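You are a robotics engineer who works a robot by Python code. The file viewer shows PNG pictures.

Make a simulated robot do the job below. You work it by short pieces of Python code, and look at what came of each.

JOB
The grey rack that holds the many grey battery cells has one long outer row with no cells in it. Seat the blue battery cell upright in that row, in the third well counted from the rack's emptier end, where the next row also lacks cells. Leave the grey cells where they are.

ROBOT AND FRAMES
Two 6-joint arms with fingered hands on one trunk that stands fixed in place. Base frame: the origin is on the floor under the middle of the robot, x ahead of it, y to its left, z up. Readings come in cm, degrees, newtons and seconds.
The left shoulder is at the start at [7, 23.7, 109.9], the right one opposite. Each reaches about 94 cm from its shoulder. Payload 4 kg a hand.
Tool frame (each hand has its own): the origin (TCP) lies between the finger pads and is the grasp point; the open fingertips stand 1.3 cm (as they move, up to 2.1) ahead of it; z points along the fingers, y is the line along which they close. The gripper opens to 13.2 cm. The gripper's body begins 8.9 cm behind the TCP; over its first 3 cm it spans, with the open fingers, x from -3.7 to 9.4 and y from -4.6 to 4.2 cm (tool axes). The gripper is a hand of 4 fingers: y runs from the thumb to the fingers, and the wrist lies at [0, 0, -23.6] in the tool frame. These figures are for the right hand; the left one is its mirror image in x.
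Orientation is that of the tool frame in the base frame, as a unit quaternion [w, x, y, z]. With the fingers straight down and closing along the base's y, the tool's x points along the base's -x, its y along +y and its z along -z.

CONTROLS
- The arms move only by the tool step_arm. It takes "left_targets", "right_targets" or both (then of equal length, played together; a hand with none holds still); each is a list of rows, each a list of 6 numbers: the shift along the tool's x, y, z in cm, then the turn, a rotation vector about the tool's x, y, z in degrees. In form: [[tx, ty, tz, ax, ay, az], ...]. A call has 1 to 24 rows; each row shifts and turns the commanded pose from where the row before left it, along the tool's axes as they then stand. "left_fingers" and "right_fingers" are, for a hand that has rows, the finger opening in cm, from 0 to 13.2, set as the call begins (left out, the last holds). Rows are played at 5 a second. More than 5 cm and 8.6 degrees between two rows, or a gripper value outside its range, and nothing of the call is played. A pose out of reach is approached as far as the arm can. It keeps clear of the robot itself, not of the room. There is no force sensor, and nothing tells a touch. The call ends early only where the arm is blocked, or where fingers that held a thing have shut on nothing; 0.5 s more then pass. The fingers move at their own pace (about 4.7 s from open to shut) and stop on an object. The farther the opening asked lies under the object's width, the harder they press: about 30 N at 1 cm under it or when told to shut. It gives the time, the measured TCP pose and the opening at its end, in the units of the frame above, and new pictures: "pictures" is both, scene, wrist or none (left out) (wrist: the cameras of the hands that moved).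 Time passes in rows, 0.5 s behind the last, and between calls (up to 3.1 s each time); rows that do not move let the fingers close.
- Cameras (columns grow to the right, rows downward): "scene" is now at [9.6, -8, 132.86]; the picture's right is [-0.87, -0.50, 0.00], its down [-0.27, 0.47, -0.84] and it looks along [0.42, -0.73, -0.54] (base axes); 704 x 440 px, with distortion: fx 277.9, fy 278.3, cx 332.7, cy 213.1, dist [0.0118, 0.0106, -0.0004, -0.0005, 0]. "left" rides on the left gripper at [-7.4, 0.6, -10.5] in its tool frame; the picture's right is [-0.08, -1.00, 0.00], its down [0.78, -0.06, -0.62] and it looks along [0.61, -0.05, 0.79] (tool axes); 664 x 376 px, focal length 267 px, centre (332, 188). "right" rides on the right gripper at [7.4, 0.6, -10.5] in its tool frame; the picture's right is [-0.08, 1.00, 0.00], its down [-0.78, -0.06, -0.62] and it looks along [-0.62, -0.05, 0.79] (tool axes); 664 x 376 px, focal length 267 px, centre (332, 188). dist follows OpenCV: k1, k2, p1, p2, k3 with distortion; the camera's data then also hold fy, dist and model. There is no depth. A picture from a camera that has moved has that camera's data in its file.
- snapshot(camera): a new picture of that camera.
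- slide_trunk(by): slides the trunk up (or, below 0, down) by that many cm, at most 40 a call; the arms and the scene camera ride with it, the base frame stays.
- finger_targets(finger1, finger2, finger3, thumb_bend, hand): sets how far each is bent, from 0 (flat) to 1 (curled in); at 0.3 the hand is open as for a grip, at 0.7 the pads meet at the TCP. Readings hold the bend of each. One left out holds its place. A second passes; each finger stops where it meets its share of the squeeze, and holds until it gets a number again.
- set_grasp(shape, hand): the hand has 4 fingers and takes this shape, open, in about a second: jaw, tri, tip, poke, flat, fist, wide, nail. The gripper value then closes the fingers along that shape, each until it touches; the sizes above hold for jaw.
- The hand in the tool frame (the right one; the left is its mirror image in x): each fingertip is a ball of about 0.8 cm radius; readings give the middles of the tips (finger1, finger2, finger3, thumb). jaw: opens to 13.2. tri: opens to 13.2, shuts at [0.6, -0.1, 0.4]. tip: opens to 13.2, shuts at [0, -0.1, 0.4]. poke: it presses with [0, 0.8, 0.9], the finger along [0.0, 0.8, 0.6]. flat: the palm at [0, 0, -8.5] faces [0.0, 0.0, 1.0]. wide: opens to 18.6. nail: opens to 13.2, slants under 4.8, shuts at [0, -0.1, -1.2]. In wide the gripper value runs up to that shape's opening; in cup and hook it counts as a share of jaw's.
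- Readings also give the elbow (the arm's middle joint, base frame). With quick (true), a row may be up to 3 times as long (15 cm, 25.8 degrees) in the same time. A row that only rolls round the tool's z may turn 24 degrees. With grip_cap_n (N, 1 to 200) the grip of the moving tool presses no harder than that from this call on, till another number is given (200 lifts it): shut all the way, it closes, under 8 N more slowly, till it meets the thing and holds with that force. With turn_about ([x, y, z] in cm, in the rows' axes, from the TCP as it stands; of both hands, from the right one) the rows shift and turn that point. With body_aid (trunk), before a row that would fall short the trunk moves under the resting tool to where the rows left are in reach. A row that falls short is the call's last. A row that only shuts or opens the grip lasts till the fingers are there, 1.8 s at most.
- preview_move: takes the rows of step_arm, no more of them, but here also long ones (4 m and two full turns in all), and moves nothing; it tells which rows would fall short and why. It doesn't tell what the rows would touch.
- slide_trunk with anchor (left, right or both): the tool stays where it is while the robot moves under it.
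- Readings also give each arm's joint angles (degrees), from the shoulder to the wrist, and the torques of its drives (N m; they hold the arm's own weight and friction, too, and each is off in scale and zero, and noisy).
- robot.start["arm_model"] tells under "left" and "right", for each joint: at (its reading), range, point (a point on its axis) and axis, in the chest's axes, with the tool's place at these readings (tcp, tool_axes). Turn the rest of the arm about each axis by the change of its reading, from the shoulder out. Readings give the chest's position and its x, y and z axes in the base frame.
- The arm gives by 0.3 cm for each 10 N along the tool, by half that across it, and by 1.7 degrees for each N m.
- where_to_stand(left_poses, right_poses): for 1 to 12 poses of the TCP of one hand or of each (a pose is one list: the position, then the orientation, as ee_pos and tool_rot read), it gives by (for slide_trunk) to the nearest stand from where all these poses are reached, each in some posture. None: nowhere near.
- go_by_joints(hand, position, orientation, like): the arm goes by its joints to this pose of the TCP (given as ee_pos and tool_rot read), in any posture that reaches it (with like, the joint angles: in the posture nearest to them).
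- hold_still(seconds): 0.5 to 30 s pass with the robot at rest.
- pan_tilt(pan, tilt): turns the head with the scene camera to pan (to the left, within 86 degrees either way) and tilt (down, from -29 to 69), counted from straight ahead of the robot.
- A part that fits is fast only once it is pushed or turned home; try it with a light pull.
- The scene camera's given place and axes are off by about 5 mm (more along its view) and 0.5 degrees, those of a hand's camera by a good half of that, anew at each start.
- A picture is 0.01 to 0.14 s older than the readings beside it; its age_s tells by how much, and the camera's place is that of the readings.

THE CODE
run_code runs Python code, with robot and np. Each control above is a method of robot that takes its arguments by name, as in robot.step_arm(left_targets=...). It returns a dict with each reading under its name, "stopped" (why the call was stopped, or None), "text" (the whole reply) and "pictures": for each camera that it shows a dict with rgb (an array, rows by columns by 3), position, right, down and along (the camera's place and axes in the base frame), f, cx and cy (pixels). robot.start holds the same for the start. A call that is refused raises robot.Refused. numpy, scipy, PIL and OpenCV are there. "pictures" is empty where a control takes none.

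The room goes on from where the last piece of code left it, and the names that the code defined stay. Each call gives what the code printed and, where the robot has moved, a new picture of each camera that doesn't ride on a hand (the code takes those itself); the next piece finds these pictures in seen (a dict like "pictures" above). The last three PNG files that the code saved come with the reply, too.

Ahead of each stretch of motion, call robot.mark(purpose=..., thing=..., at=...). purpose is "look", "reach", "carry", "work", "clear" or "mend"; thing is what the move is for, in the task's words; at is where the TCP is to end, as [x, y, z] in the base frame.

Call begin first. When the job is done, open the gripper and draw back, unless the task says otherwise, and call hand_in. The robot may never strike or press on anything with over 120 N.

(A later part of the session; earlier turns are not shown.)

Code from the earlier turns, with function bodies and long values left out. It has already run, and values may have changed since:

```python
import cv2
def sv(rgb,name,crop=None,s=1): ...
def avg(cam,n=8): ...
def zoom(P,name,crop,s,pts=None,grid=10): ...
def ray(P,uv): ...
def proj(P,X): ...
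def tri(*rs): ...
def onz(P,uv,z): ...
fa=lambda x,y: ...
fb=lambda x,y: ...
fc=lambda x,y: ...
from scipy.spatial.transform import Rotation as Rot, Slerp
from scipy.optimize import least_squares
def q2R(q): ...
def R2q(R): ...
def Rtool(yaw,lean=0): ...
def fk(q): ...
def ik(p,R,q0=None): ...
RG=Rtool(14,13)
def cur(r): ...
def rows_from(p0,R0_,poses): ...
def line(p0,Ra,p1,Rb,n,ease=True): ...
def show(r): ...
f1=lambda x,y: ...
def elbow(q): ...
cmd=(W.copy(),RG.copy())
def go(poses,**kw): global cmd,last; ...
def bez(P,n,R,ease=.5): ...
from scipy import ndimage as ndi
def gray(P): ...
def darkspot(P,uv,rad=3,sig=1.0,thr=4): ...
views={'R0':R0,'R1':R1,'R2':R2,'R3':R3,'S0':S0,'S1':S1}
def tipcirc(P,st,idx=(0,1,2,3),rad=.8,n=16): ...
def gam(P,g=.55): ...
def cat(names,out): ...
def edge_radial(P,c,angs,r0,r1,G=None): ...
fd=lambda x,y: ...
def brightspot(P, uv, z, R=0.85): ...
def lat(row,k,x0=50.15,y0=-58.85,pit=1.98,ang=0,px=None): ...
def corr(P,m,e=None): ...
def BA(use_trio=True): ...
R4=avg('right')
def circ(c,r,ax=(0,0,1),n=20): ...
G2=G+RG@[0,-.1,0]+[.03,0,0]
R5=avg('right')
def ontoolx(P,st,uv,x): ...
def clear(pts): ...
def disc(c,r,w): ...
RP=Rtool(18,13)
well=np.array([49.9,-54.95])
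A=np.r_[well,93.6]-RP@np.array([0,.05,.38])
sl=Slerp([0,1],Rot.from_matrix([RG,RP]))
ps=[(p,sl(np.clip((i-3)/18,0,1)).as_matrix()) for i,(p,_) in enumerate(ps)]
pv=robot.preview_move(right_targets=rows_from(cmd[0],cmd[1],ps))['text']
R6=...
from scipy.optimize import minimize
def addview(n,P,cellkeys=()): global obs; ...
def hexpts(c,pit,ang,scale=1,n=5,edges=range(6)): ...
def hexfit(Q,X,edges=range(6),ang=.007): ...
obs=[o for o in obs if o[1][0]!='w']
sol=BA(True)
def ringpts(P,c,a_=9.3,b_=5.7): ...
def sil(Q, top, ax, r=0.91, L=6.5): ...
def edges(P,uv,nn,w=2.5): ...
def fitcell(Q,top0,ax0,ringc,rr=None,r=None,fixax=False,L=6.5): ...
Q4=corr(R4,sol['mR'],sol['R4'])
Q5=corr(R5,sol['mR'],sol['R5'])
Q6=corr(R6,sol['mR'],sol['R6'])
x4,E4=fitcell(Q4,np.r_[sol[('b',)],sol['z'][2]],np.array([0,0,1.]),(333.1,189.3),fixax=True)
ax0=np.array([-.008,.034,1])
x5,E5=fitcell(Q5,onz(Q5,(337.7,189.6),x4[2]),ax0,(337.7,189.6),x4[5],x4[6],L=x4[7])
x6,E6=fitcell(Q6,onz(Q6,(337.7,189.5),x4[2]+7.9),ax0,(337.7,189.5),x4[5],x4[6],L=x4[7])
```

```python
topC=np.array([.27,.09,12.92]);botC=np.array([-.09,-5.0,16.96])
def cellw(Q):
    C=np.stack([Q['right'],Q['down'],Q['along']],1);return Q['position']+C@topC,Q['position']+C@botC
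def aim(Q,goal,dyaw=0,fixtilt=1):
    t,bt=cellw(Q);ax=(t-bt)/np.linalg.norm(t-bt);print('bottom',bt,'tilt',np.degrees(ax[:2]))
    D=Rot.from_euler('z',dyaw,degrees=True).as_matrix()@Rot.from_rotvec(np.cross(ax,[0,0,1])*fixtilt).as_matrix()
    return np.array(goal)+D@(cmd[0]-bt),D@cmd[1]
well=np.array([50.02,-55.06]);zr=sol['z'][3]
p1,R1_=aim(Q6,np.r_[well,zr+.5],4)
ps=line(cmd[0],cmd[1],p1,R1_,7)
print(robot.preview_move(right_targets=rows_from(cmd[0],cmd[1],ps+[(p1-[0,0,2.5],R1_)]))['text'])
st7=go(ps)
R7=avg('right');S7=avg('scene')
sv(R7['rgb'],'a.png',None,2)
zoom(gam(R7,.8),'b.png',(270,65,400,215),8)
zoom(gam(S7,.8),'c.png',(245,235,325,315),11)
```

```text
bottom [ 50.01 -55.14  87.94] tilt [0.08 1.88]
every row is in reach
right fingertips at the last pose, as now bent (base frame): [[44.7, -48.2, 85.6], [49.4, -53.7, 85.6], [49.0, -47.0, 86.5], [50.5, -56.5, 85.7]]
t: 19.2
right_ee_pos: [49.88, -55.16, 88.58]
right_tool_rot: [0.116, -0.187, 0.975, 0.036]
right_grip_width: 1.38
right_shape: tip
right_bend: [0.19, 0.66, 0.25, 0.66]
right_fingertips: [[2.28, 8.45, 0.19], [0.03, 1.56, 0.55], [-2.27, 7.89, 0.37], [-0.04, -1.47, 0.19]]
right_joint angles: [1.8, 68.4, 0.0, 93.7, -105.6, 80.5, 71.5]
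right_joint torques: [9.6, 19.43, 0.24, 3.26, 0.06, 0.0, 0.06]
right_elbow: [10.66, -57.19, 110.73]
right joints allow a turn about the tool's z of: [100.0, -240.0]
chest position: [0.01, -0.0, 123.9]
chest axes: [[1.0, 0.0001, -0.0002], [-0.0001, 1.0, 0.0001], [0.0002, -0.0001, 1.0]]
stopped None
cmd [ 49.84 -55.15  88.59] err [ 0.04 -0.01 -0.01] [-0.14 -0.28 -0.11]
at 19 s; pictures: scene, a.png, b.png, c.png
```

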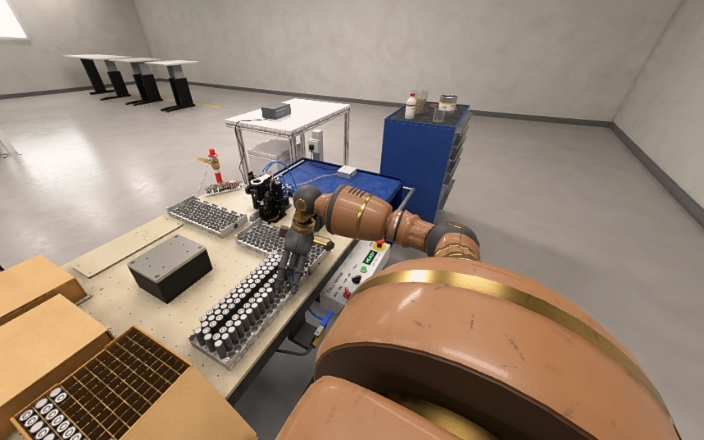

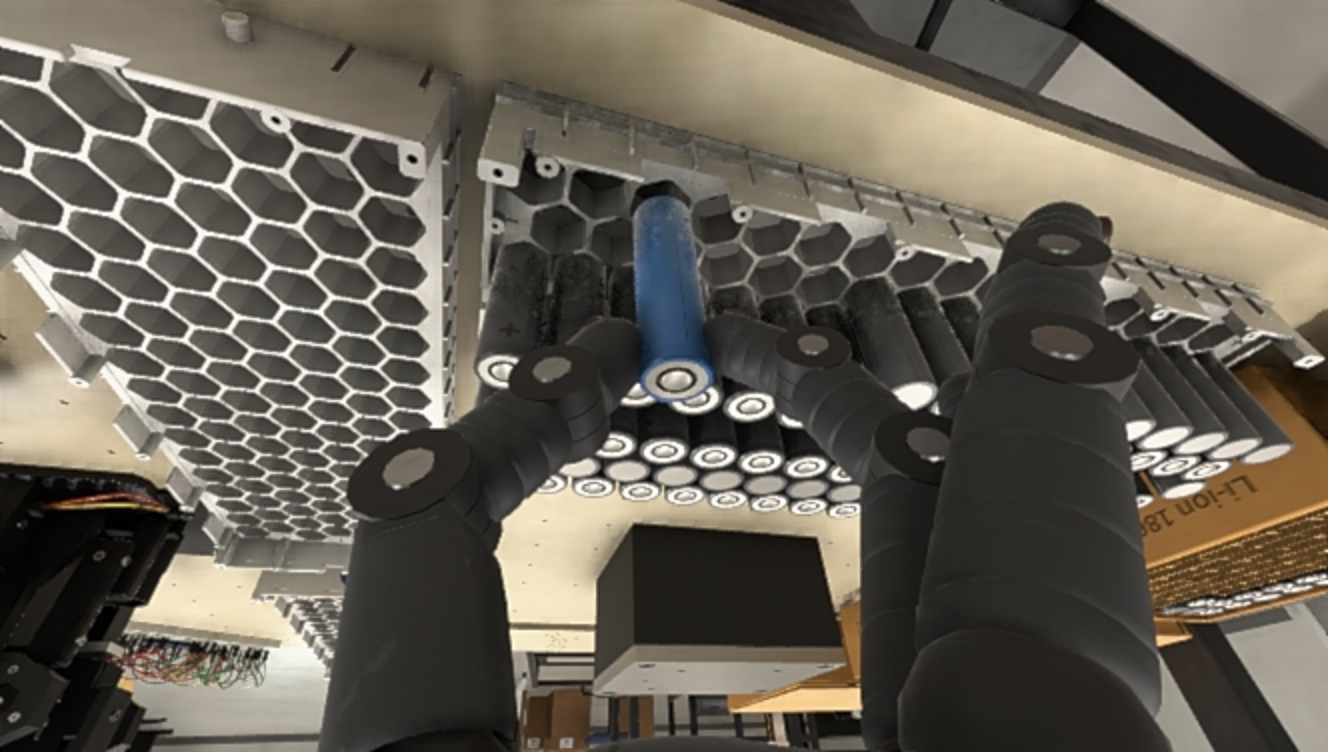

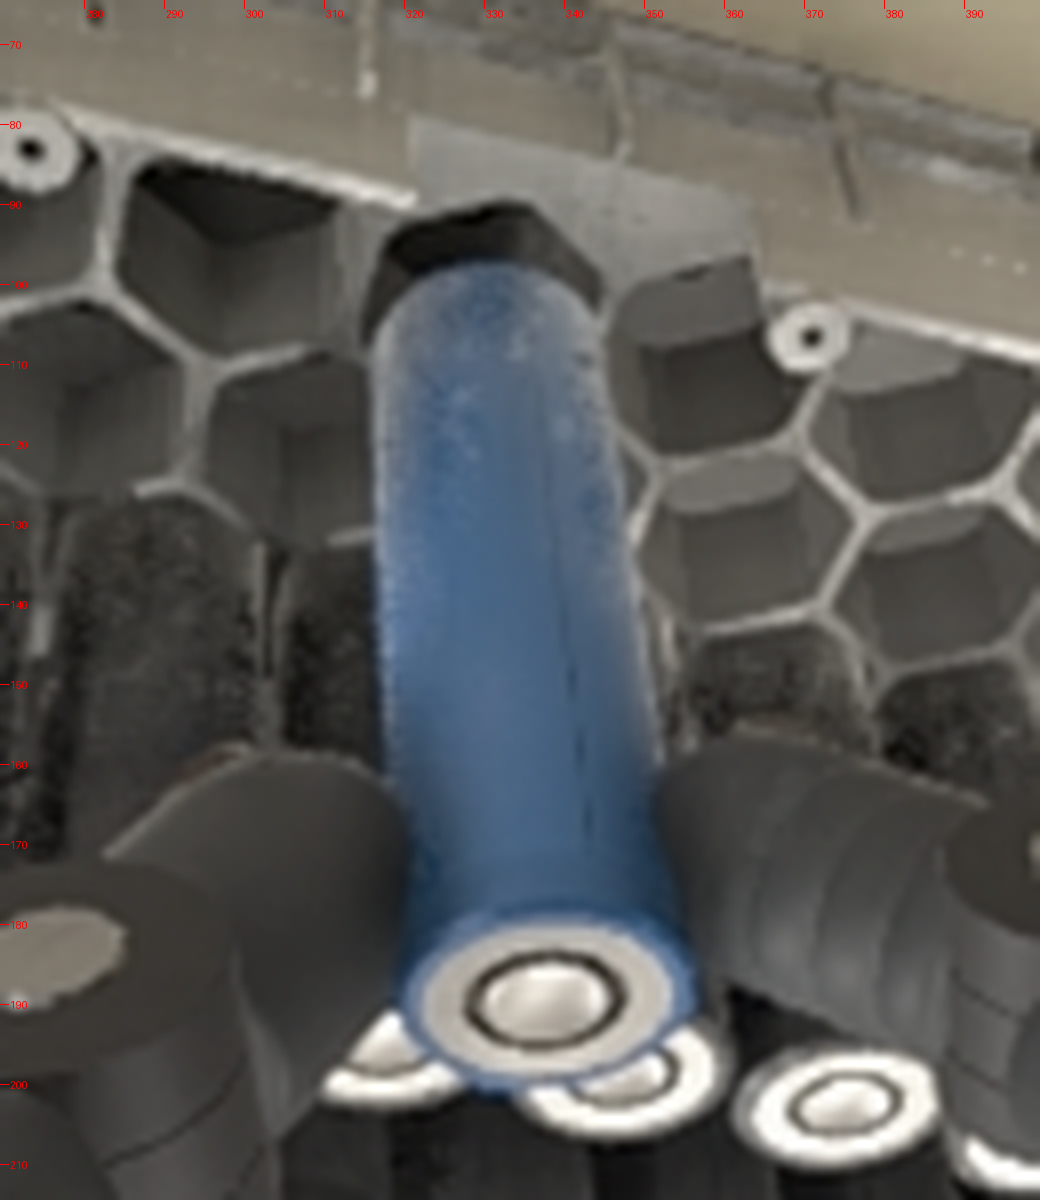

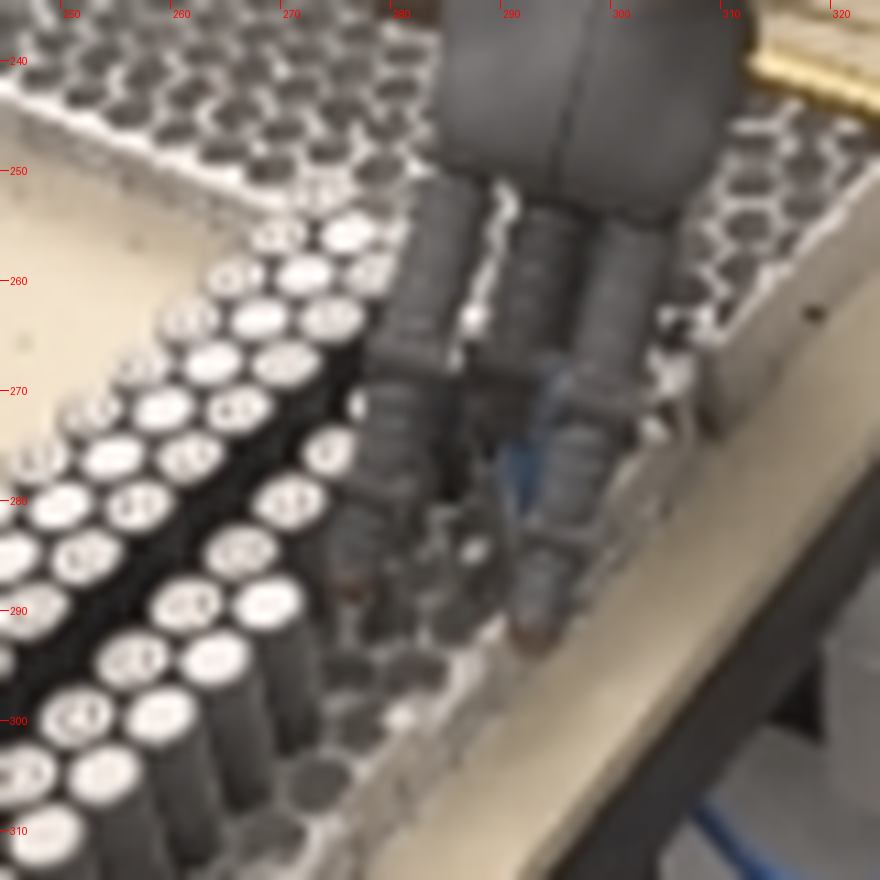

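```python
addview('R7',R7,[('c',3,5)]+[('c',5,k) for k in (4,5,6,7)]+[('c',7,k) for k in (3,4,5,6,7)])
for n in ['R0','R1','R6','R7']:
    Q=corr(views[n],sol['mR'],sol.get(n));obs=[o for o in obs if not(o[0]==n and o[1][0]=='w')]
    for k in [1,2,3,4,5,6]:
        if n=='R7' and k in (2,3): continue
        X=hexfit(Q,np.r_[lat(2,k,50.06,-59.01,1.98,.01),zr],edges=[0,1,2,5] if k==1 else range(6),ang=.01);obs.append((n,('w',2,k),proj(Q,X)[0]))
        print(n,k,X)
obs=[o for o in obs if o[1][:2]!=('w',1) and not (o[0]=='S0' and o[1][0]=='w')]
sol=BA(True)
w2=np.array([sol[('w',2,k)] for k in range(1,7)]);print(w2)
s=least_squares(lambda x:(np.array([lat(2,k,*x) for k in range(1,7)])-w2).ravel(),[50,-59,1.98,.01]);print(s.x.tolist());well=lat(1,3,*s.x);zr=sol['z'][3];print('well',well,zr)
Q7=corr(R7,sol['mR'],sol['R7']);Q4=corr(R4,sol['mR'],sol['R4'])
x4,E4=fitcell(Q4,np.r_[sol[('b',)],sol['z'][2]],np.array([0,0,1.]),(333.1,189.3),fixax=True);print(x4.round(3).tolist())
t,bt=cellw(Q7);print(t,bt)
x7,E7=fitcell(Q7,t,np.array([0,0,1.]),(337.7,189.5),x4[5],x4[6],L=x4[7]);print(x7.round(3).tolist(),np.degrees(x7[3:5]),x7[:3]-6.5*np.r_[x7[3:5],1])
zoom(gam(R7,.8),'a.png',(295,75,375,145),13,list(proj(Q7,hexpts(np.r_[well,zr],1.86,.01)))+list(proj(Q7,circ(bt,.91))))
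```

```text
R7 11 [0.36 0.6 ] [0.17 0.23]
R0 1 [ 51.75 -58.03  82.06]
R0 2 [ 51.74 -56.03  82.06]
R0 3 [ 51.74 -54.03  82.06]
R0 4 [ 51.73 -52.06  82.06]
R0 5 [ 51.73 -50.1   82.06]
R0 6 [ 51.68 -48.11  82.06]
R1 1 [ 51.71 -58.05  82.06]
R1 2 [ 51.76 -56.01  82.06]
R1 3 [ 51.72 -54.04  82.06]
R1 4 [ 51.72 -52.09  82.06]
R1 5 [ 51.72 -50.11  82.06]
R1 6 [ 51.74 -48.14  82.06]
R6 1 [ 51.74 -58.03  82.06]
R6 2 [ 51.73 -56.03  82.06]
R6 3 [ 51.72 -54.06  82.06]
R6 4 [ 51.7  -52.06  82.06]
R6 5 [ 51.68 -50.08  82.06]
R6 6 [ 51.66 -48.12  82.06]
R7 1 [ 51.83 -57.98  82.06]
R7 4 [ 51.8  -51.99  82.06]
R7 5 [ 51.77 -50.02  82.06]
R7 6 [ 51.75 -48.05  82.06]
rms 0.40459167489017017
mR [ 0.01 -0.29 -0.32 -0.32 -0.08  0.1 ] [0.15 0.14 0.17 0.09 0.08 0.1 ]
mS [0.07 0.29 0.77 0.01 0.05 0.54] [0.17 0.24 0.19 0.12 0.14 0.12]
z [80.05 86.93 86.55 82.09] [0.21 0.21 0.21 0.21]
tip [-0.04 -0.17  0.76] [0.16 0.22 0.06]
('b',) [ 69.94 -47.91] [0.11 0.15]
R0 [-0.05 -0.02  0.03  0.    0.   -0.01] [0.04 0.04 0.04 0.06 0.06 0.05]
R1 [ 0.04 -0.03 -0.02 -0.05 -0.03 -0.06] [0.05 0.04 0.04 0.06 0.06 0.05]
R2 [ 0.01 -0.04 -0.   -0.06 -0.04  0.08] [0.03 0.03 0.03 0.06 0.06 0.05]
R3 [-0.    0.03 -0.09  0.02  0.05  0.04] [0.03 0.03 0.03 0.06 0.07 0.05]
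S0 [-0.   -0.    0.    0.02 -0.02 -0.01] [0.05 0.05 0.05 0.08 0.08 0.08]
S1 [ 0.   -0.   -0.01 -0.01  0.    0.  ] [0.05 0.05 0.05 0.08 0.08 0.08]
R4 [ 0.01  0.04  0.06 -0.03 -0.02 -0.05] [0.03 0.03 0.03 0.06 0.08 0.06]
R5 [ 0.02 -0.04 -0.01  0.01  0.03  0.06] [0.03 0.03 0.03 0.06 0.08 0.06]
R6 [ 0.01  0.08  0.04  0.12 -0.01 -0.01] [0.03 0.04 0.03 0.08 0.06 0.06]
R7 [-0.04 -0.   -0.02 -0.01 -0.   -0.07] [0.04 0.04 0.03 0.08 0.07 0.07]
[[ 51.73 -57.95]
 [ 51.72 -55.95]
 [ 51.72 -53.98]
 [ 51.71 -51.99]
 [ 51.69 -50.03]
 [ 51.67 -48.06]]
[50.02909582768953, -58.93172117617428, 1.9764503274426926, 0.005717059772809342]
well [ 50.01 -54.98] 82.09188658310892
[69.971, -47.915, 86.555, -0.0, 0.0, 0.437, 0.858, 6.408]
[ 50.12 -54.82  89.01] [ 50.19 -54.85  82.5 ]
[50.129, -54.812, 89.002, -0.012, 0.007, 0.437, 0.927, 6.408] [-0.67  0.41] [ 50.21 -54.86  82.5 ]
at 19 s; pictures: a.png
```

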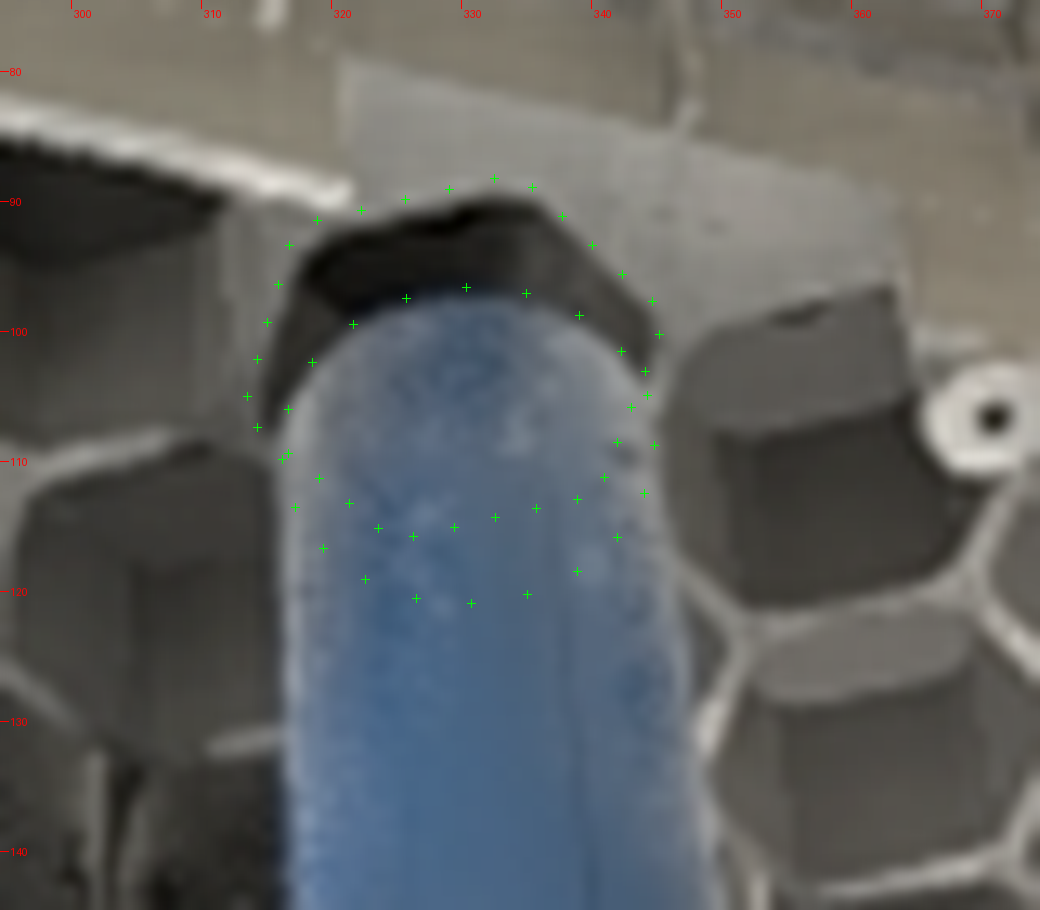

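```python
well=well+[.03,.02]
p1,R1_=aim(Q7,np.r_[well,zr+.1],0,.7)
st8=go(line(cmd[0],cmd[1],p1,R1_,2))
R8=avg('right')
def localise(P,ks=(1,4,5,6)):
    Q=corr(P,sol['mR']);d=[]
    for k in ks:
        X0=np.r_[sol[('w',2,k)],zr];d.append(hexfit(Q,X0,edges=[0,1,2,5] if k==1 else range(6),ang=.01)-X0)
    print(np.array(d)[:,:2].T)
    O=[(np.r_[sol[('w',2,k)],zr],proj(Q,np.r_[sol[('w',2,k)],zr]+dd)[0]) for k,dd in zip(ks,d)]
    for k in [o[1] for o in obs if o[0]=='R7' and o[1][0]=='c']:
        X=np.r_[sol[k],sol['z'][1]];m,s,dd=brightspot(Q,proj(Q,X)[0],X[2])
        if s>20 and dd<.3: O.append((X,m))
    X=np.array([o[0] for o in O]);U=np.array([o[1] for o in O])
    s=least_squares(lambda e:np.r_[((proj(corr(P,sol['mR'],e),X)-U)/.25).ravel(),e/[.05,.05,.05,.1,.1,.1]],np.zeros(6),loss='soft_l1');print('e',s.x,len(O))
    return corr(P,sol['mR'],s.x)
Q8=localise(R8);t,bt=cellw(Q8);print(t,bt,bt-np.r_[well,zr])
x8,E8=fitcell(Q8,t,np.array([0,0,1.]),(337.7,189.5),x4[5],x4[6],L=x4[7]);print(np.degrees(x8[3:5]),x8[:3]-6.5*np.r_[x8[3:5],1])
zoom(gam(R8,.8),'a.png',(295,75,375,145),13,list(proj(Q8,hexpts(np.r_[well,zr],1.86,.01,n=2))))
```

```text
bottom [ 50.19 -54.85  82.5 ] tilt [-0.56  0.32]
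t: 20.0
right_ee_pos: [49.66, -55.29, 88.14]
right_tool_rot: [0.109, -0.19, 0.975, 0.041]
right_grip_width: 1.38
right_shape: tip
right_bend: [0.19, 0.66, 0.25, 0.66]
right_fingertips: [[2.28, 8.45, 0.19], [0.03, 1.56, 0.55], [-2.27, 7.89, 0.37], [-0.04, -1.47, 0.19]]
right_joint angles: [2.5, 67.4, 0.0, 92.9, -106.0, 81.8, 70.4]
right_joint torques: [9.7, 19.85, -0.03, 3.23, 0.0, -0.01, 0.07]
right_elbow: [10.8, -57.04, 110.4]
right joints allow a turn about the tool's z of: [100.0, -240.0]
chest position: [0.02, -0.0, 123.9]
chest axes: [[1.0, 0.0001, -0.0003], [-0.0001, 1.0, 0.0001], [0.0003, -0.0001, 1.0]]
stopped None
cmd [ 49.73 -55.28  88.28] err [-0.07 -0.01 -0.14] [0.01 0.21 0.32]
[[-0.03 -0.04 -0.05 -0.06]
 [-0.16 -0.15 -0.15 -0.15]]
e [ 0.04  0.12 -0.03  0.12 -0.02 -0.01] 14
[ 49.97 -54.91  88.66] [ 49.95 -54.91  82.15] [-0.09  0.05  0.06]
[0.37 0.16] [ 49.89 -54.94  82.19]
at 20 s; pictures: scene, a.png
```

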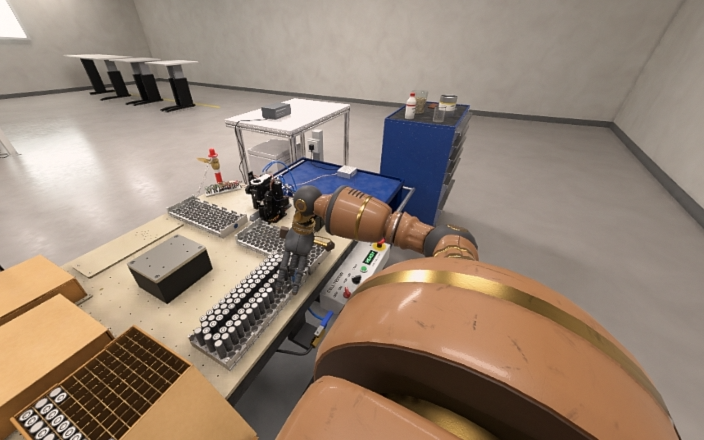

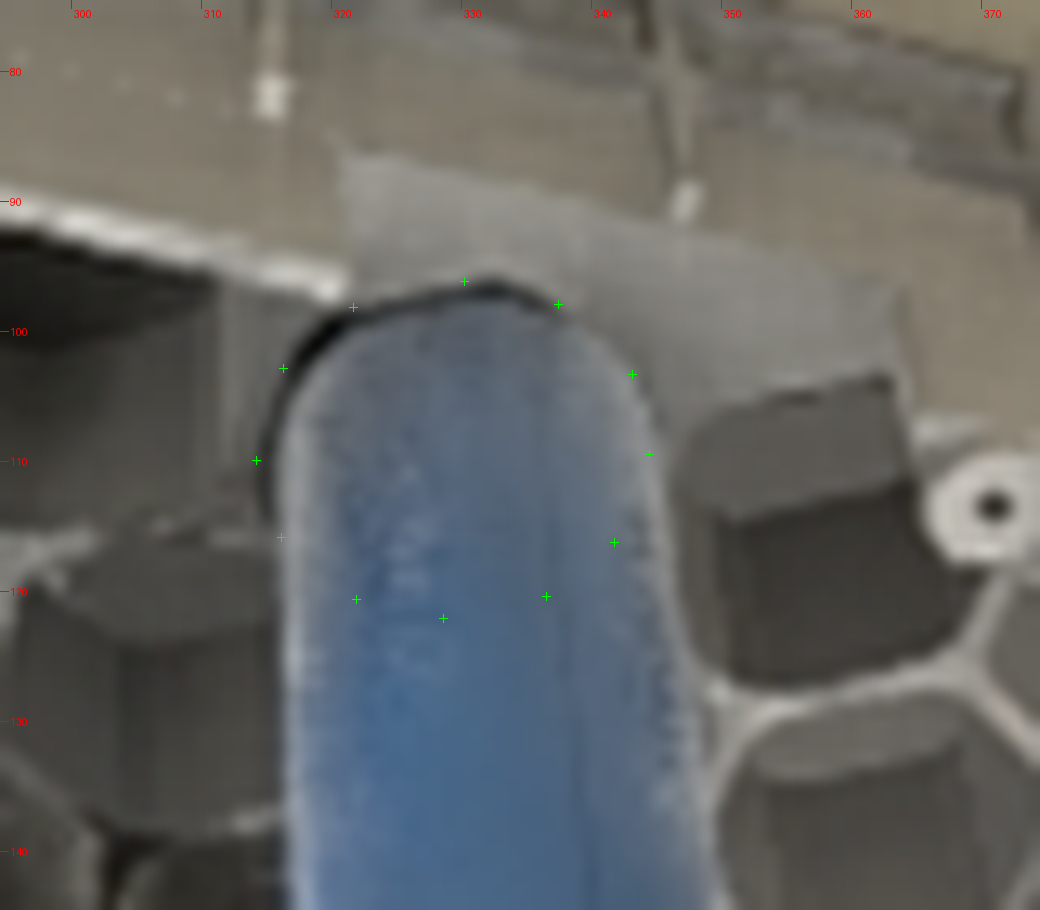

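```python
c0,Rc=cmd
st9=go([(c0+[.06,-.06,0],Rc),(c0+[.06,-.06,-.1],Rc),(c0+[.06,-.06,-.3],Rc),(c0+[.06,-.06,-.55],Rc)])
R9=avg('right')
Q9=localise(R9);t,bt=cellw(Q9);print(t,bt,bt-np.r_[well,zr])
print(cv2.fitEllipse(ringpts(R9,(337.7,189.5)).astype(np.float32)))
zoom(gam(R9,.8),'a.png',(280,80,390,215),8,list(proj(Q9,hexpts(np.r_[well,zr],1.86,.01,n=2))))
```

```text
t: 21.1
right_ee_pos: [49.73, -55.32, 87.93]
right_tool_rot: [0.11, -0.19, 0.975, 0.04]
right_grip_width: 1.38
right_shape: tip
right_bend: [0.19, 0.66, 0.25, 0.66]
right_fingertips: [[2.28, 8.45, 0.19], [0.03, 1.56, 0.55], [-2.27, 7.89, 0.37], [-0.04, -1.47, 0.19]]
right_joint angles: [2.6, 66.9, 0.0, 92.4, -106.5, 81.8, 69.8]
right_joint torques: [7.21, 18.92, -0.25, 2.52, 0.14, 0.04, 0.0]
right_elbow: [10.78, -56.51, 110.0]
right joints allow a turn about the tool's z of: [100.0, -240.0]
chest position: [-0.1, 0.05, 123.81]
chest axes: [[1.0, 0.0001, 0.0001], [-0.0001, 1.0, -0.0004], [-0.0001, 0.0004, 1.0]]
stopped None
cmd [ 49.79 -55.34  87.73] err [-0.06  0.02  0.2 ] [-0.08  0.07  0.3 ]
[[-0.02 -0.   -0.02 -0.01]
 [-0.11 -0.07 -0.06 -0.06]]
e [ 0.1   0.09 -0.09  0.02  0.04  0.09] 14
[ 50.01 -55.06  88.42] [ 50.   -55.06  81.91] [-0.03 -0.11 -0.18]
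((337.9388732910156, 190.20851135253906), (10.978913307189941, 18.035043716430664), 84.15811920166016)
at 21 s; pictures: scene, a.png
```

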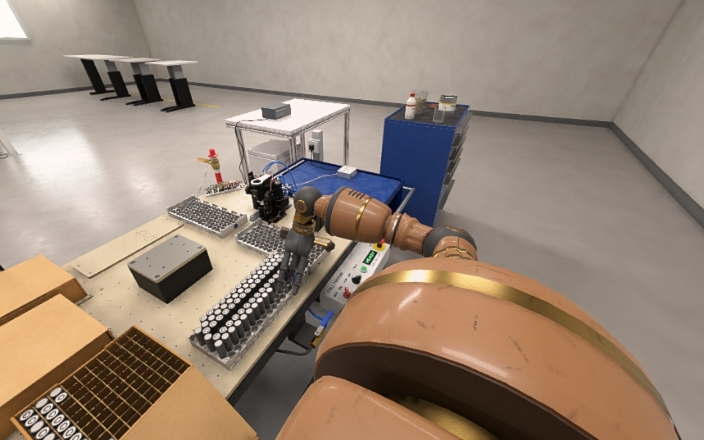

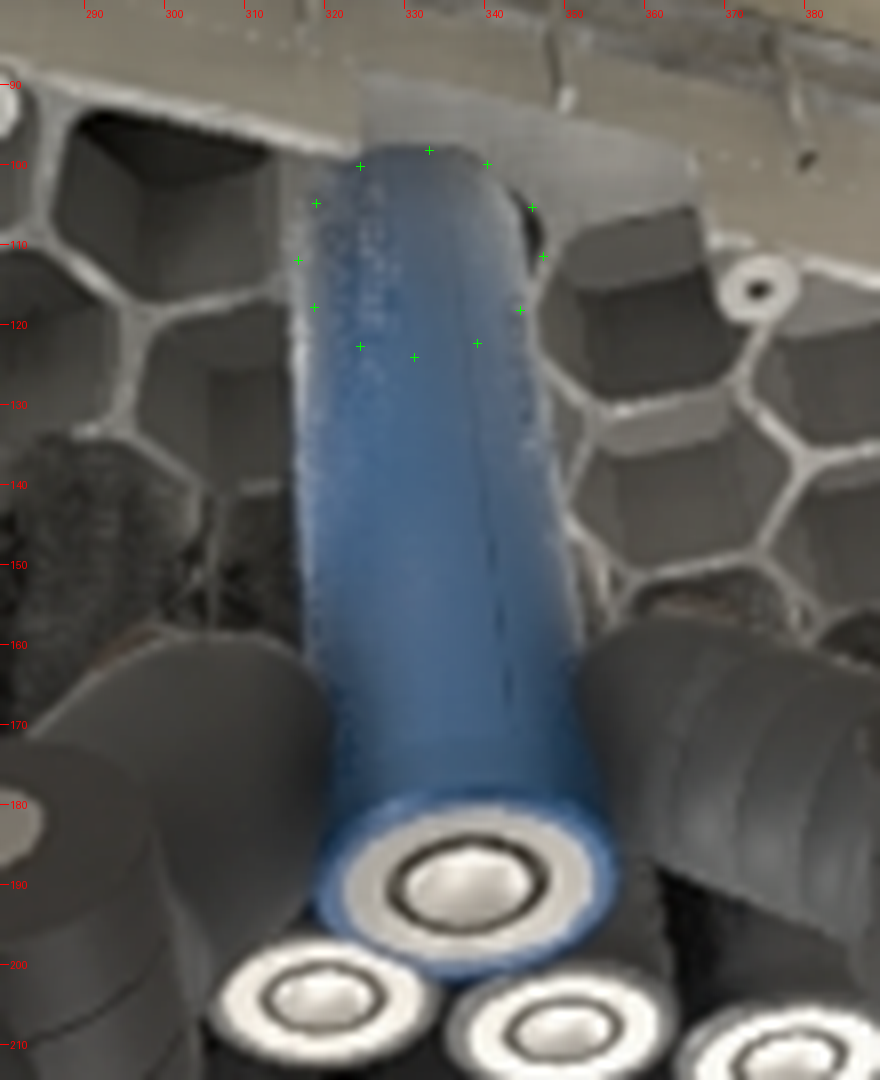

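```python
c0,Rc=cmd
st10=go([(c0+[.03,.04,.17],Rc),(c0+[.06,.09,.17],Rc),(c0+[.09,.13,.15],Rc)])
R10=avg('right')
def chk(P,name='a.png'):
    Q=localise(P);t,bt=cellw(Q);print(t,bt,bt-np.r_[well,zr])
    print(cv2.fitEllipse(ringpts(P,(337.7,189.7)).astype(np.float32)))
    zoom(gam(P,.8),name,(280,80,390,215),8,list(proj(Q,hexpts(np.r_[well,zr],1.86,.01,n=2))));return Q
Q10=chk(R10)
```

```text
t: 21.9
right_ee_pos: [49.81, -55.24, 87.92]
right_tool_rot: [0.109, -0.19, 0.975, 0.039]
right_grip_width: 1.38
right_shape: tip
right_bend: [0.19, 0.66, 0.25, 0.66]
right_fingertips: [[2.28, 8.45, 0.19], [0.03, 1.56, 0.55], [-2.27, 7.89, 0.37], [-0.04, -1.47, 0.19]]
right_joint angles: [3.0, 66.6, 0.0, 92.5, -106.8, 82.2, 70.0]
right_joint torques: [8.99, 18.95, -0.11, 2.75, 0.12, 0.05, 0.0]
right_elbow: [10.95, -56.78, 109.75]
right joints allow a turn about the tool's z of: [100.0, -240.0]
chest position: [-0.07, 0.0, 123.79]
chest axes: [[1.0, 0.0001, -0.0002], [-0.0001, 1.0, 0.0], [0.0002, 0.0, 1.0]]
stopped None
cmd [ 49.88 -55.21  87.88] err [-0.07 -0.03  0.04] [-0.21  0.16  0.29]
[[ 0.01 -0.01 -0.02 -0.01]
 [-0.    0.05  0.07  0.08]]
e [ 0.1   0.   -0.12  0.02  0.04 -0.02] 14
[ 50.09 -54.94  88.43] [ 50.08 -54.95  81.93] [ 0.04  0.01 -0.17]
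((338.0763244628906, 190.0364532470703), (10.654200553894043, 18.139354705810547), 84.09354400634766)
at 22 s; pictures: scene, a.png
```

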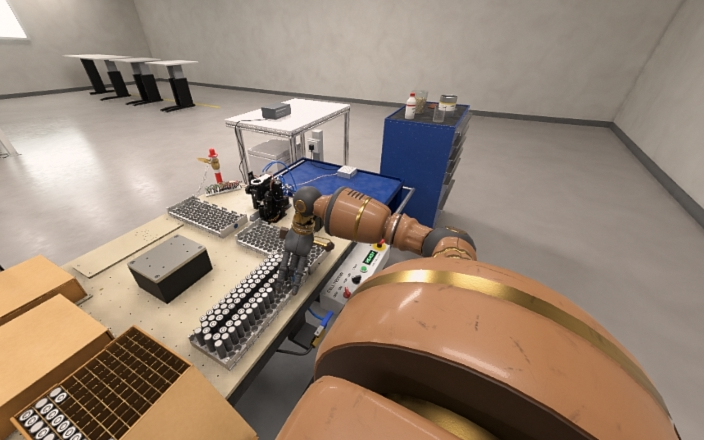

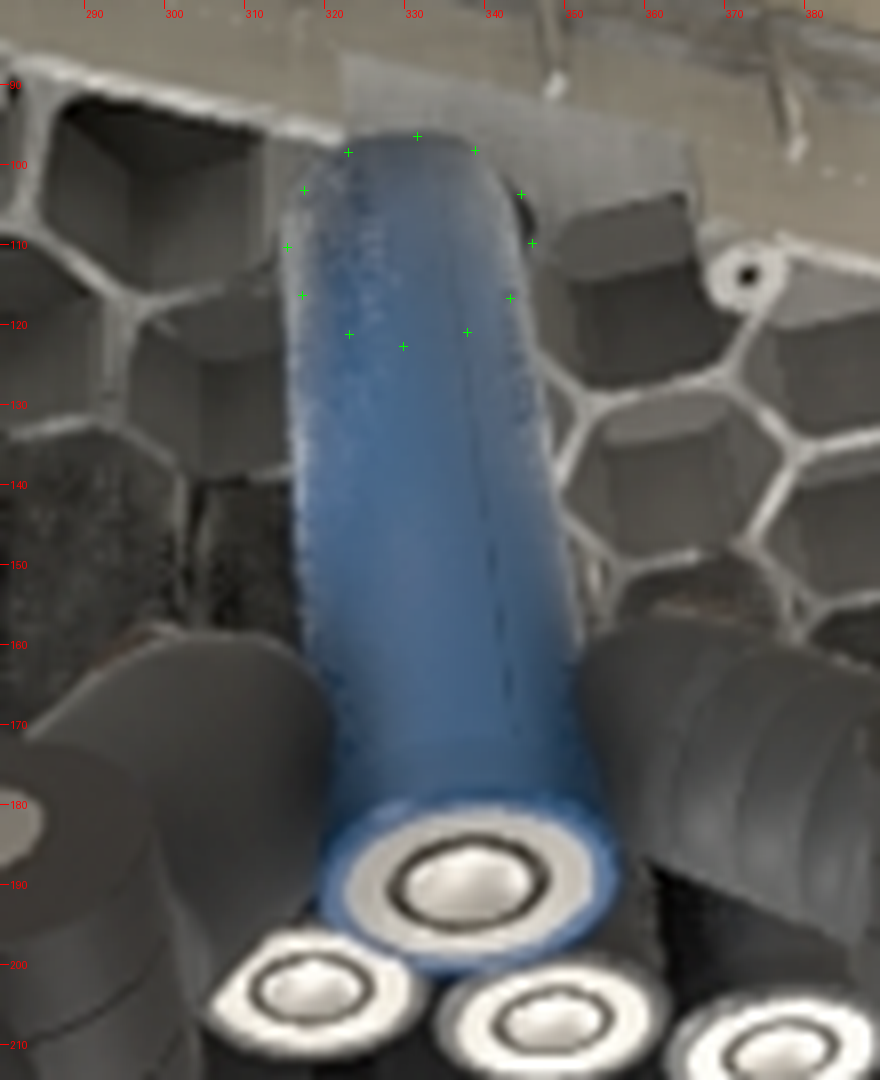

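```python
c0,Rc=cmd
st11=go([(c0+[0,0,.22],Rc),(c0+[.03,.05,.25],Rc)])
R11=avg('right')
Q11=chk(R11,'b.png');t,bt=cellw(Q11)
x11,E11=fitcell(Q11,t,np.array([0,0,1.]),(337.9,189.9),x4[5],x4[6],L=x4[7]);print(x11,np.degrees(x11[3:5]),x11[:3]-6.5*np.r_[x11[3:5],1]-np.r_[well,zr])
zoom(gam(R11,.8),'a.png',(295,75,375,145),13,list(proj(Q11,hexpts(np.r_[well,zr],1.86,.01,n=2))))
```

```text
t: 22.6
right_ee_pos: [50.04, -55.12, 88.09]
right_tool_rot: [0.11, -0.19, 0.975, 0.04]
right_grip_width: 1.38
right_shape: tip
right_bend: [0.19, 0.66, 0.25, 0.66]
right_fingertips: [[2.28, 8.45, 0.19], [0.03, 1.56, 0.55], [-2.27, 7.89, 0.37], [-0.04, -1.47, 0.19]]
right_joint angles: [3.5, 66.5, 0.0, 92.5, -106.9, 82.7, 70.1]
right_joint torques: [9.65, 18.41, 0.17, 2.66, 0.13, -0.08, 0.01]
right_elbow: [11.05, -56.54, 109.41]
right joints allow a turn about the tool's z of: [100.0, -240.0]
chest position: [-0.05, 0.0, 123.79]
chest axes: [[1.0, 0.0001, -0.0003], [-0.0001, 1.0, 0.0], [0.0003, 0.0, 1.0]]
stopped None
cmd [ 49.91 -55.16  88.13] err [ 0.13  0.04 -0.04] [-0.08  0.07  0.3 ]
[[-0.   -0.02 -0.03 -0.03]
 [-0.09 -0.07 -0.06 -0.07]]
e [ 0.04  0.08 -0.04  0.02 -0.    0.  ] 14
[ 50.23 -54.9   88.7 ] [ 50.22 -54.91  82.19] [0.18 0.05 0.1 ]
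((337.8702697753906, 189.65748596191406), (11.002481460571289, 18.149242401123047), 84.33179473876953)
[ 50.24 -54.88  88.68  -0.     0.     0.44   0.93   6.41] [-0.07  0.21] [0.21 0.05 0.09]
at 23 s; pictures: scene, b.png, a.png
```

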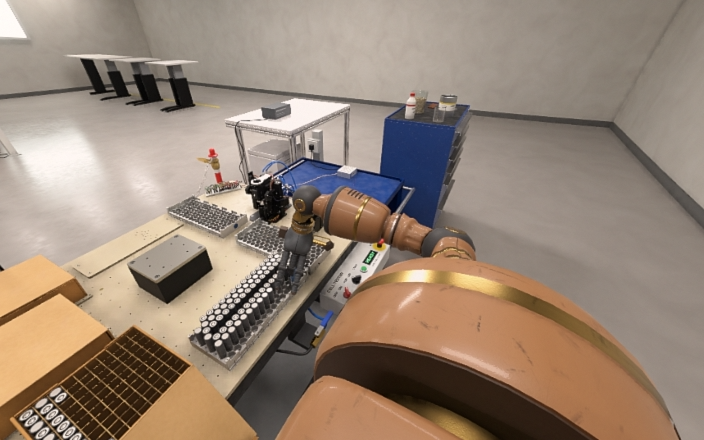

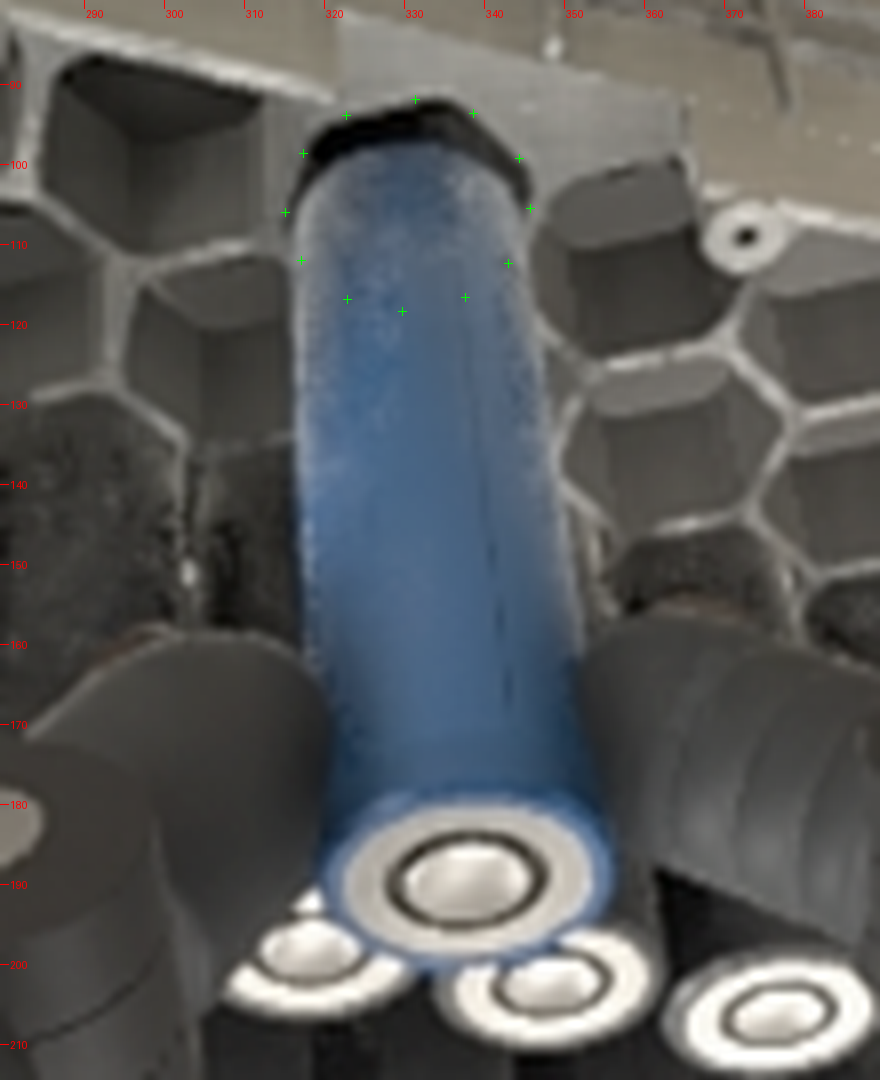

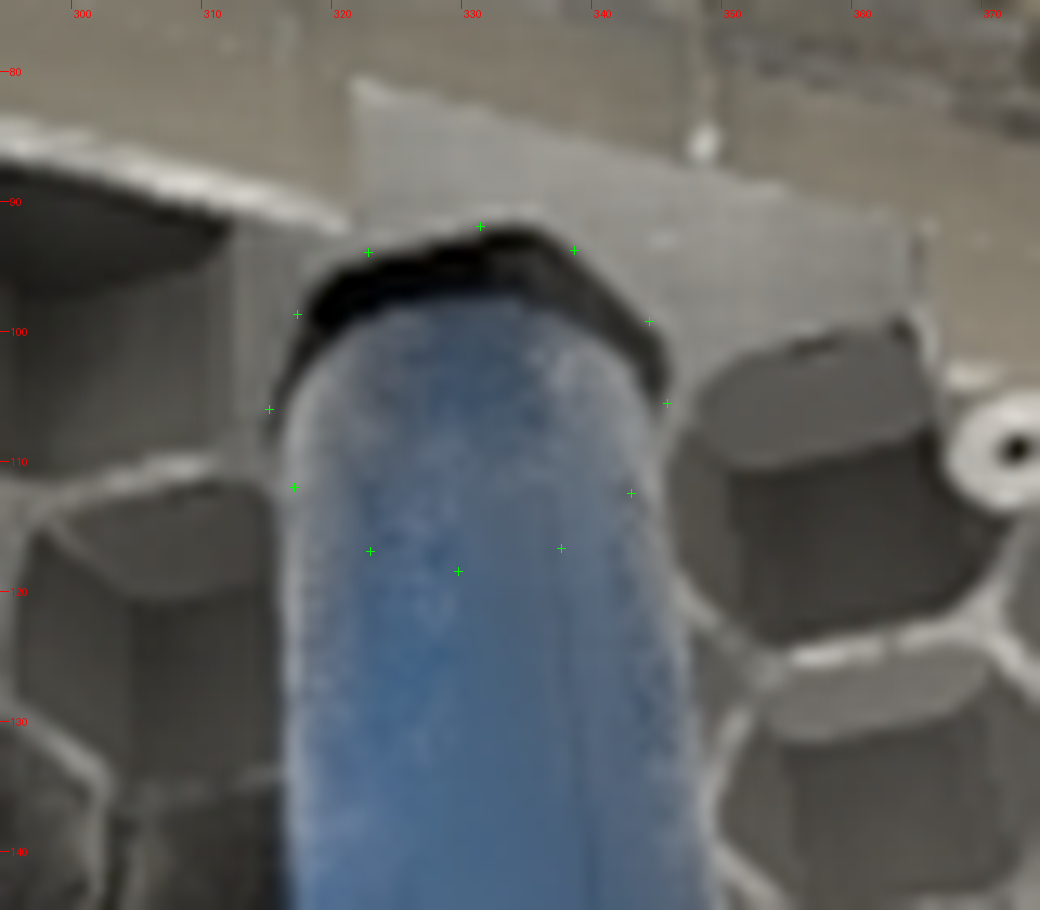

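```python
def look():
    P=avg('right');Q=chk(P,'b.png');t,bt=cellw(Q)
    print('hex centre',proj(Q,np.r_[well,zr])[0],'foot',proj(Q,bt)[0])
    zoom(gam(P,.8),'a.png',(295,75,375,145),11,list(proj(Q,hexpts(np.r_[well,zr],1.86,.01,n=2))));return P,Q
c0,Rc=cmd
st12=go([(c0+[-.05,-.02,-.08],Rc),(c0+[-.08,-.03,-.16],Rc)])
R12,Q12=look()
```

```text
t: 23.3
right_ee_pos: [49.79, -55.17, 88.05]
right_tool_rot: [0.109, -0.19, 0.975, 0.041]
right_grip_width: 1.38
right_shape: tip
right_bend: [0.19, 0.66, 0.25, 0.66]
right_fingertips: [[2.28, 8.45, 0.19], [0.03, 1.56, 0.55], [-2.27, 7.89, 0.37], [-0.04, -1.47, 0.19]]
right_joint angles: [3.1, 66.5, 0.0, 92.5, -106.9, 82.4, 70.1]
right_joint torques: [9.79, 18.8, -0.35, 3.06, 0.11, -0.02, 0.03]
right_elbow: [11.12, -56.43, 109.76]
right joints allow a turn about the tool's z of: [100.0, -240.0]
chest position: [-0.05, 0.0, 123.79]
chest axes: [[1.0, 0.0001, -0.0003], [-0.0001, 1.0, 0.0], [0.0003, 0.0, 1.0]]
stopped None
cmd [ 49.83 -55.19  87.97] err [-0.04  0.02  0.08] [0.01 0.21 0.32]
[[-0.15 -0.14 -0.16 -0.16]
 [-0.05 -0.06 -0.06 -0.08]]
e [ 0.12  0.02  0.02  0.07 -0.02  0.01] 14
[ 50.14 -54.87  88.43] [ 50.13 -54.87  81.92] [ 0.09  0.09 -0.17]
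((337.84619140625, 189.68695068359375), (10.93305492401123, 18.214054107666016), 84.42899322509766)
hex centre [329.84 109.32] foot [330.58 109.29]
at 23 s; pictures: scene, b.png, a.png
```

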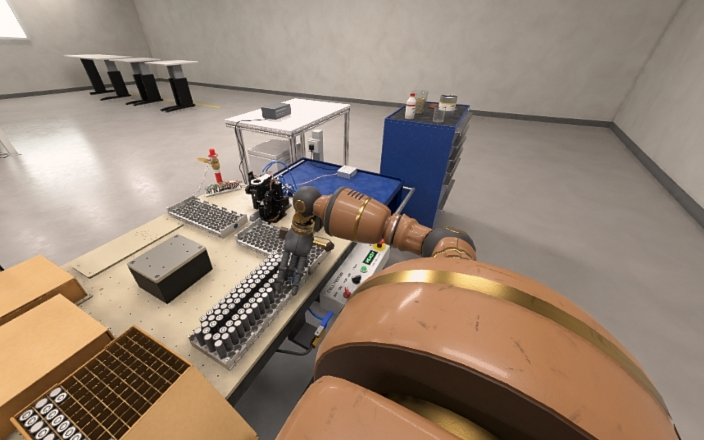

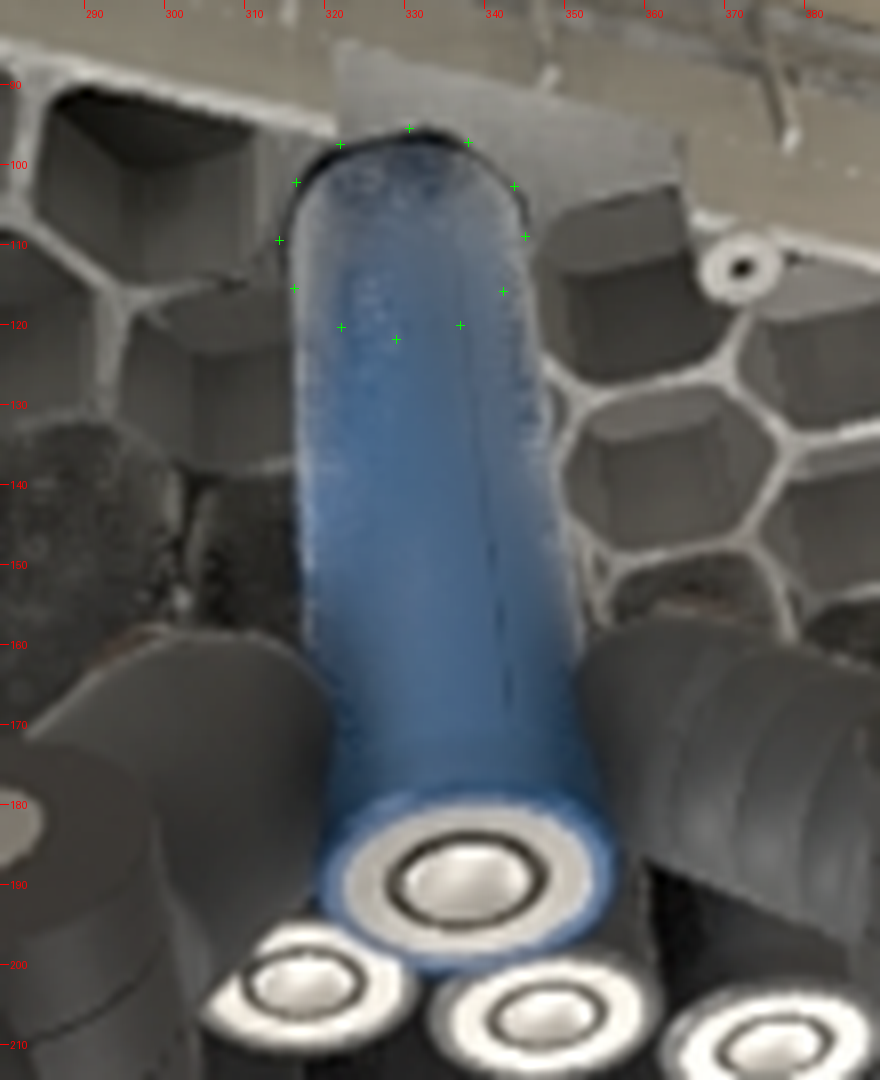

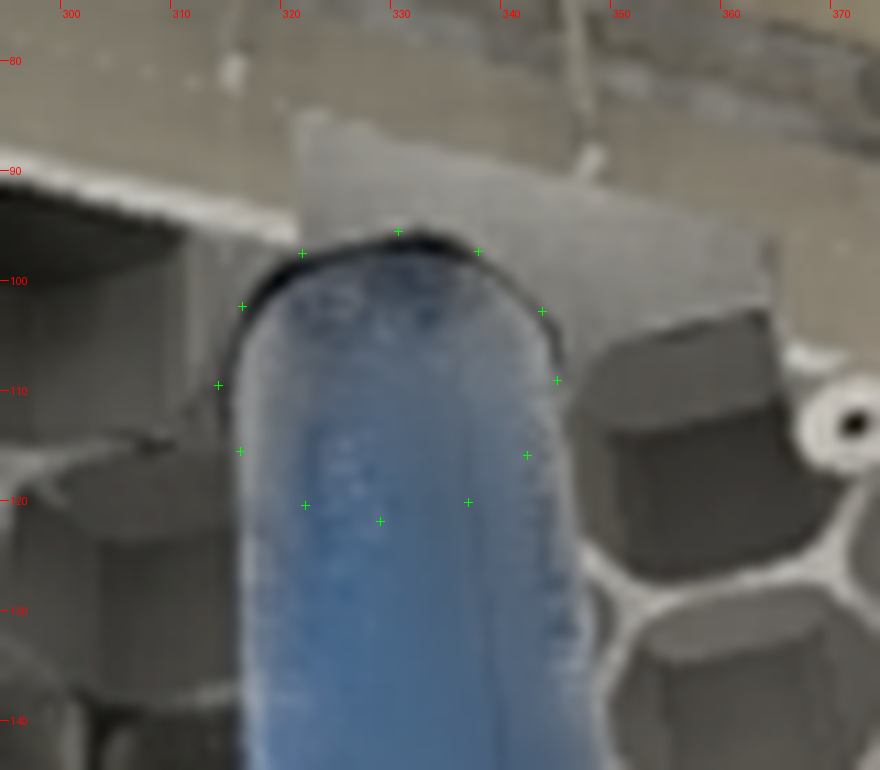

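```python
c0,Rc=cmd
st13=go([(c0+[0,0,-.12],Rc),(c0+[0,0,-.28],Rc),(c0+[0,0,-.48],Rc)])
R13,Q13=look()
```

```text
t: 24.4
right_ee_pos: [49.88, -55.17, 87.51]
right_tool_rot: [0.109, -0.19, 0.975, 0.041]
right_grip_width: 1.39
right_shape: tip
right_bend: [0.19, 0.66, 0.27, 0.66]
right_fingertips: [[2.28, 8.45, 0.19], [0.03, 1.56, 0.55], [-2.27, 7.81, 0.41], [-0.04, -1.47, 0.19]]
right_joint angles: [2.8, 66.2, 0.0, 92.3, -107.2, 82.0, 69.8]
right_joint torques: [8.83, 19.47, -0.11, 3.27, 0.22, -0.14, 0.07]
right_elbow: [10.88, -56.66, 109.61]
right joints allow a turn about the tool's z of: [100.0, -240.0]
chest position: [-0.04, 0.01, 123.87]
chest axes: [[1.0, 0.0001, -0.0004], [-0.0001, 1.0, 0.0001], [0.0004, -0.0001, 1.0]]
stopped None
cmd [ 49.83 -55.19  87.49] err [0.05 0.02 0.02] [0.01 0.21 0.32]
[[-0.01 -0.01 -0.01 -0.02]
 [-0.06 -0.01  0.    0.01]]
e [ 0.08  0.04 -0.08  0.02  0.    0.04] 14
[ 50.1  -54.9   87.96] [ 50.08 -54.9   81.45] [ 0.05  0.06 -0.64]
((337.6396484375, 189.6732940673828), (11.03038215637207, 18.221715927124023), 84.79832458496094)
hex centre [330.49 114.7 ] foot [330.58 109.29]
at 24 s; pictures: scene, b.png, a.png
```

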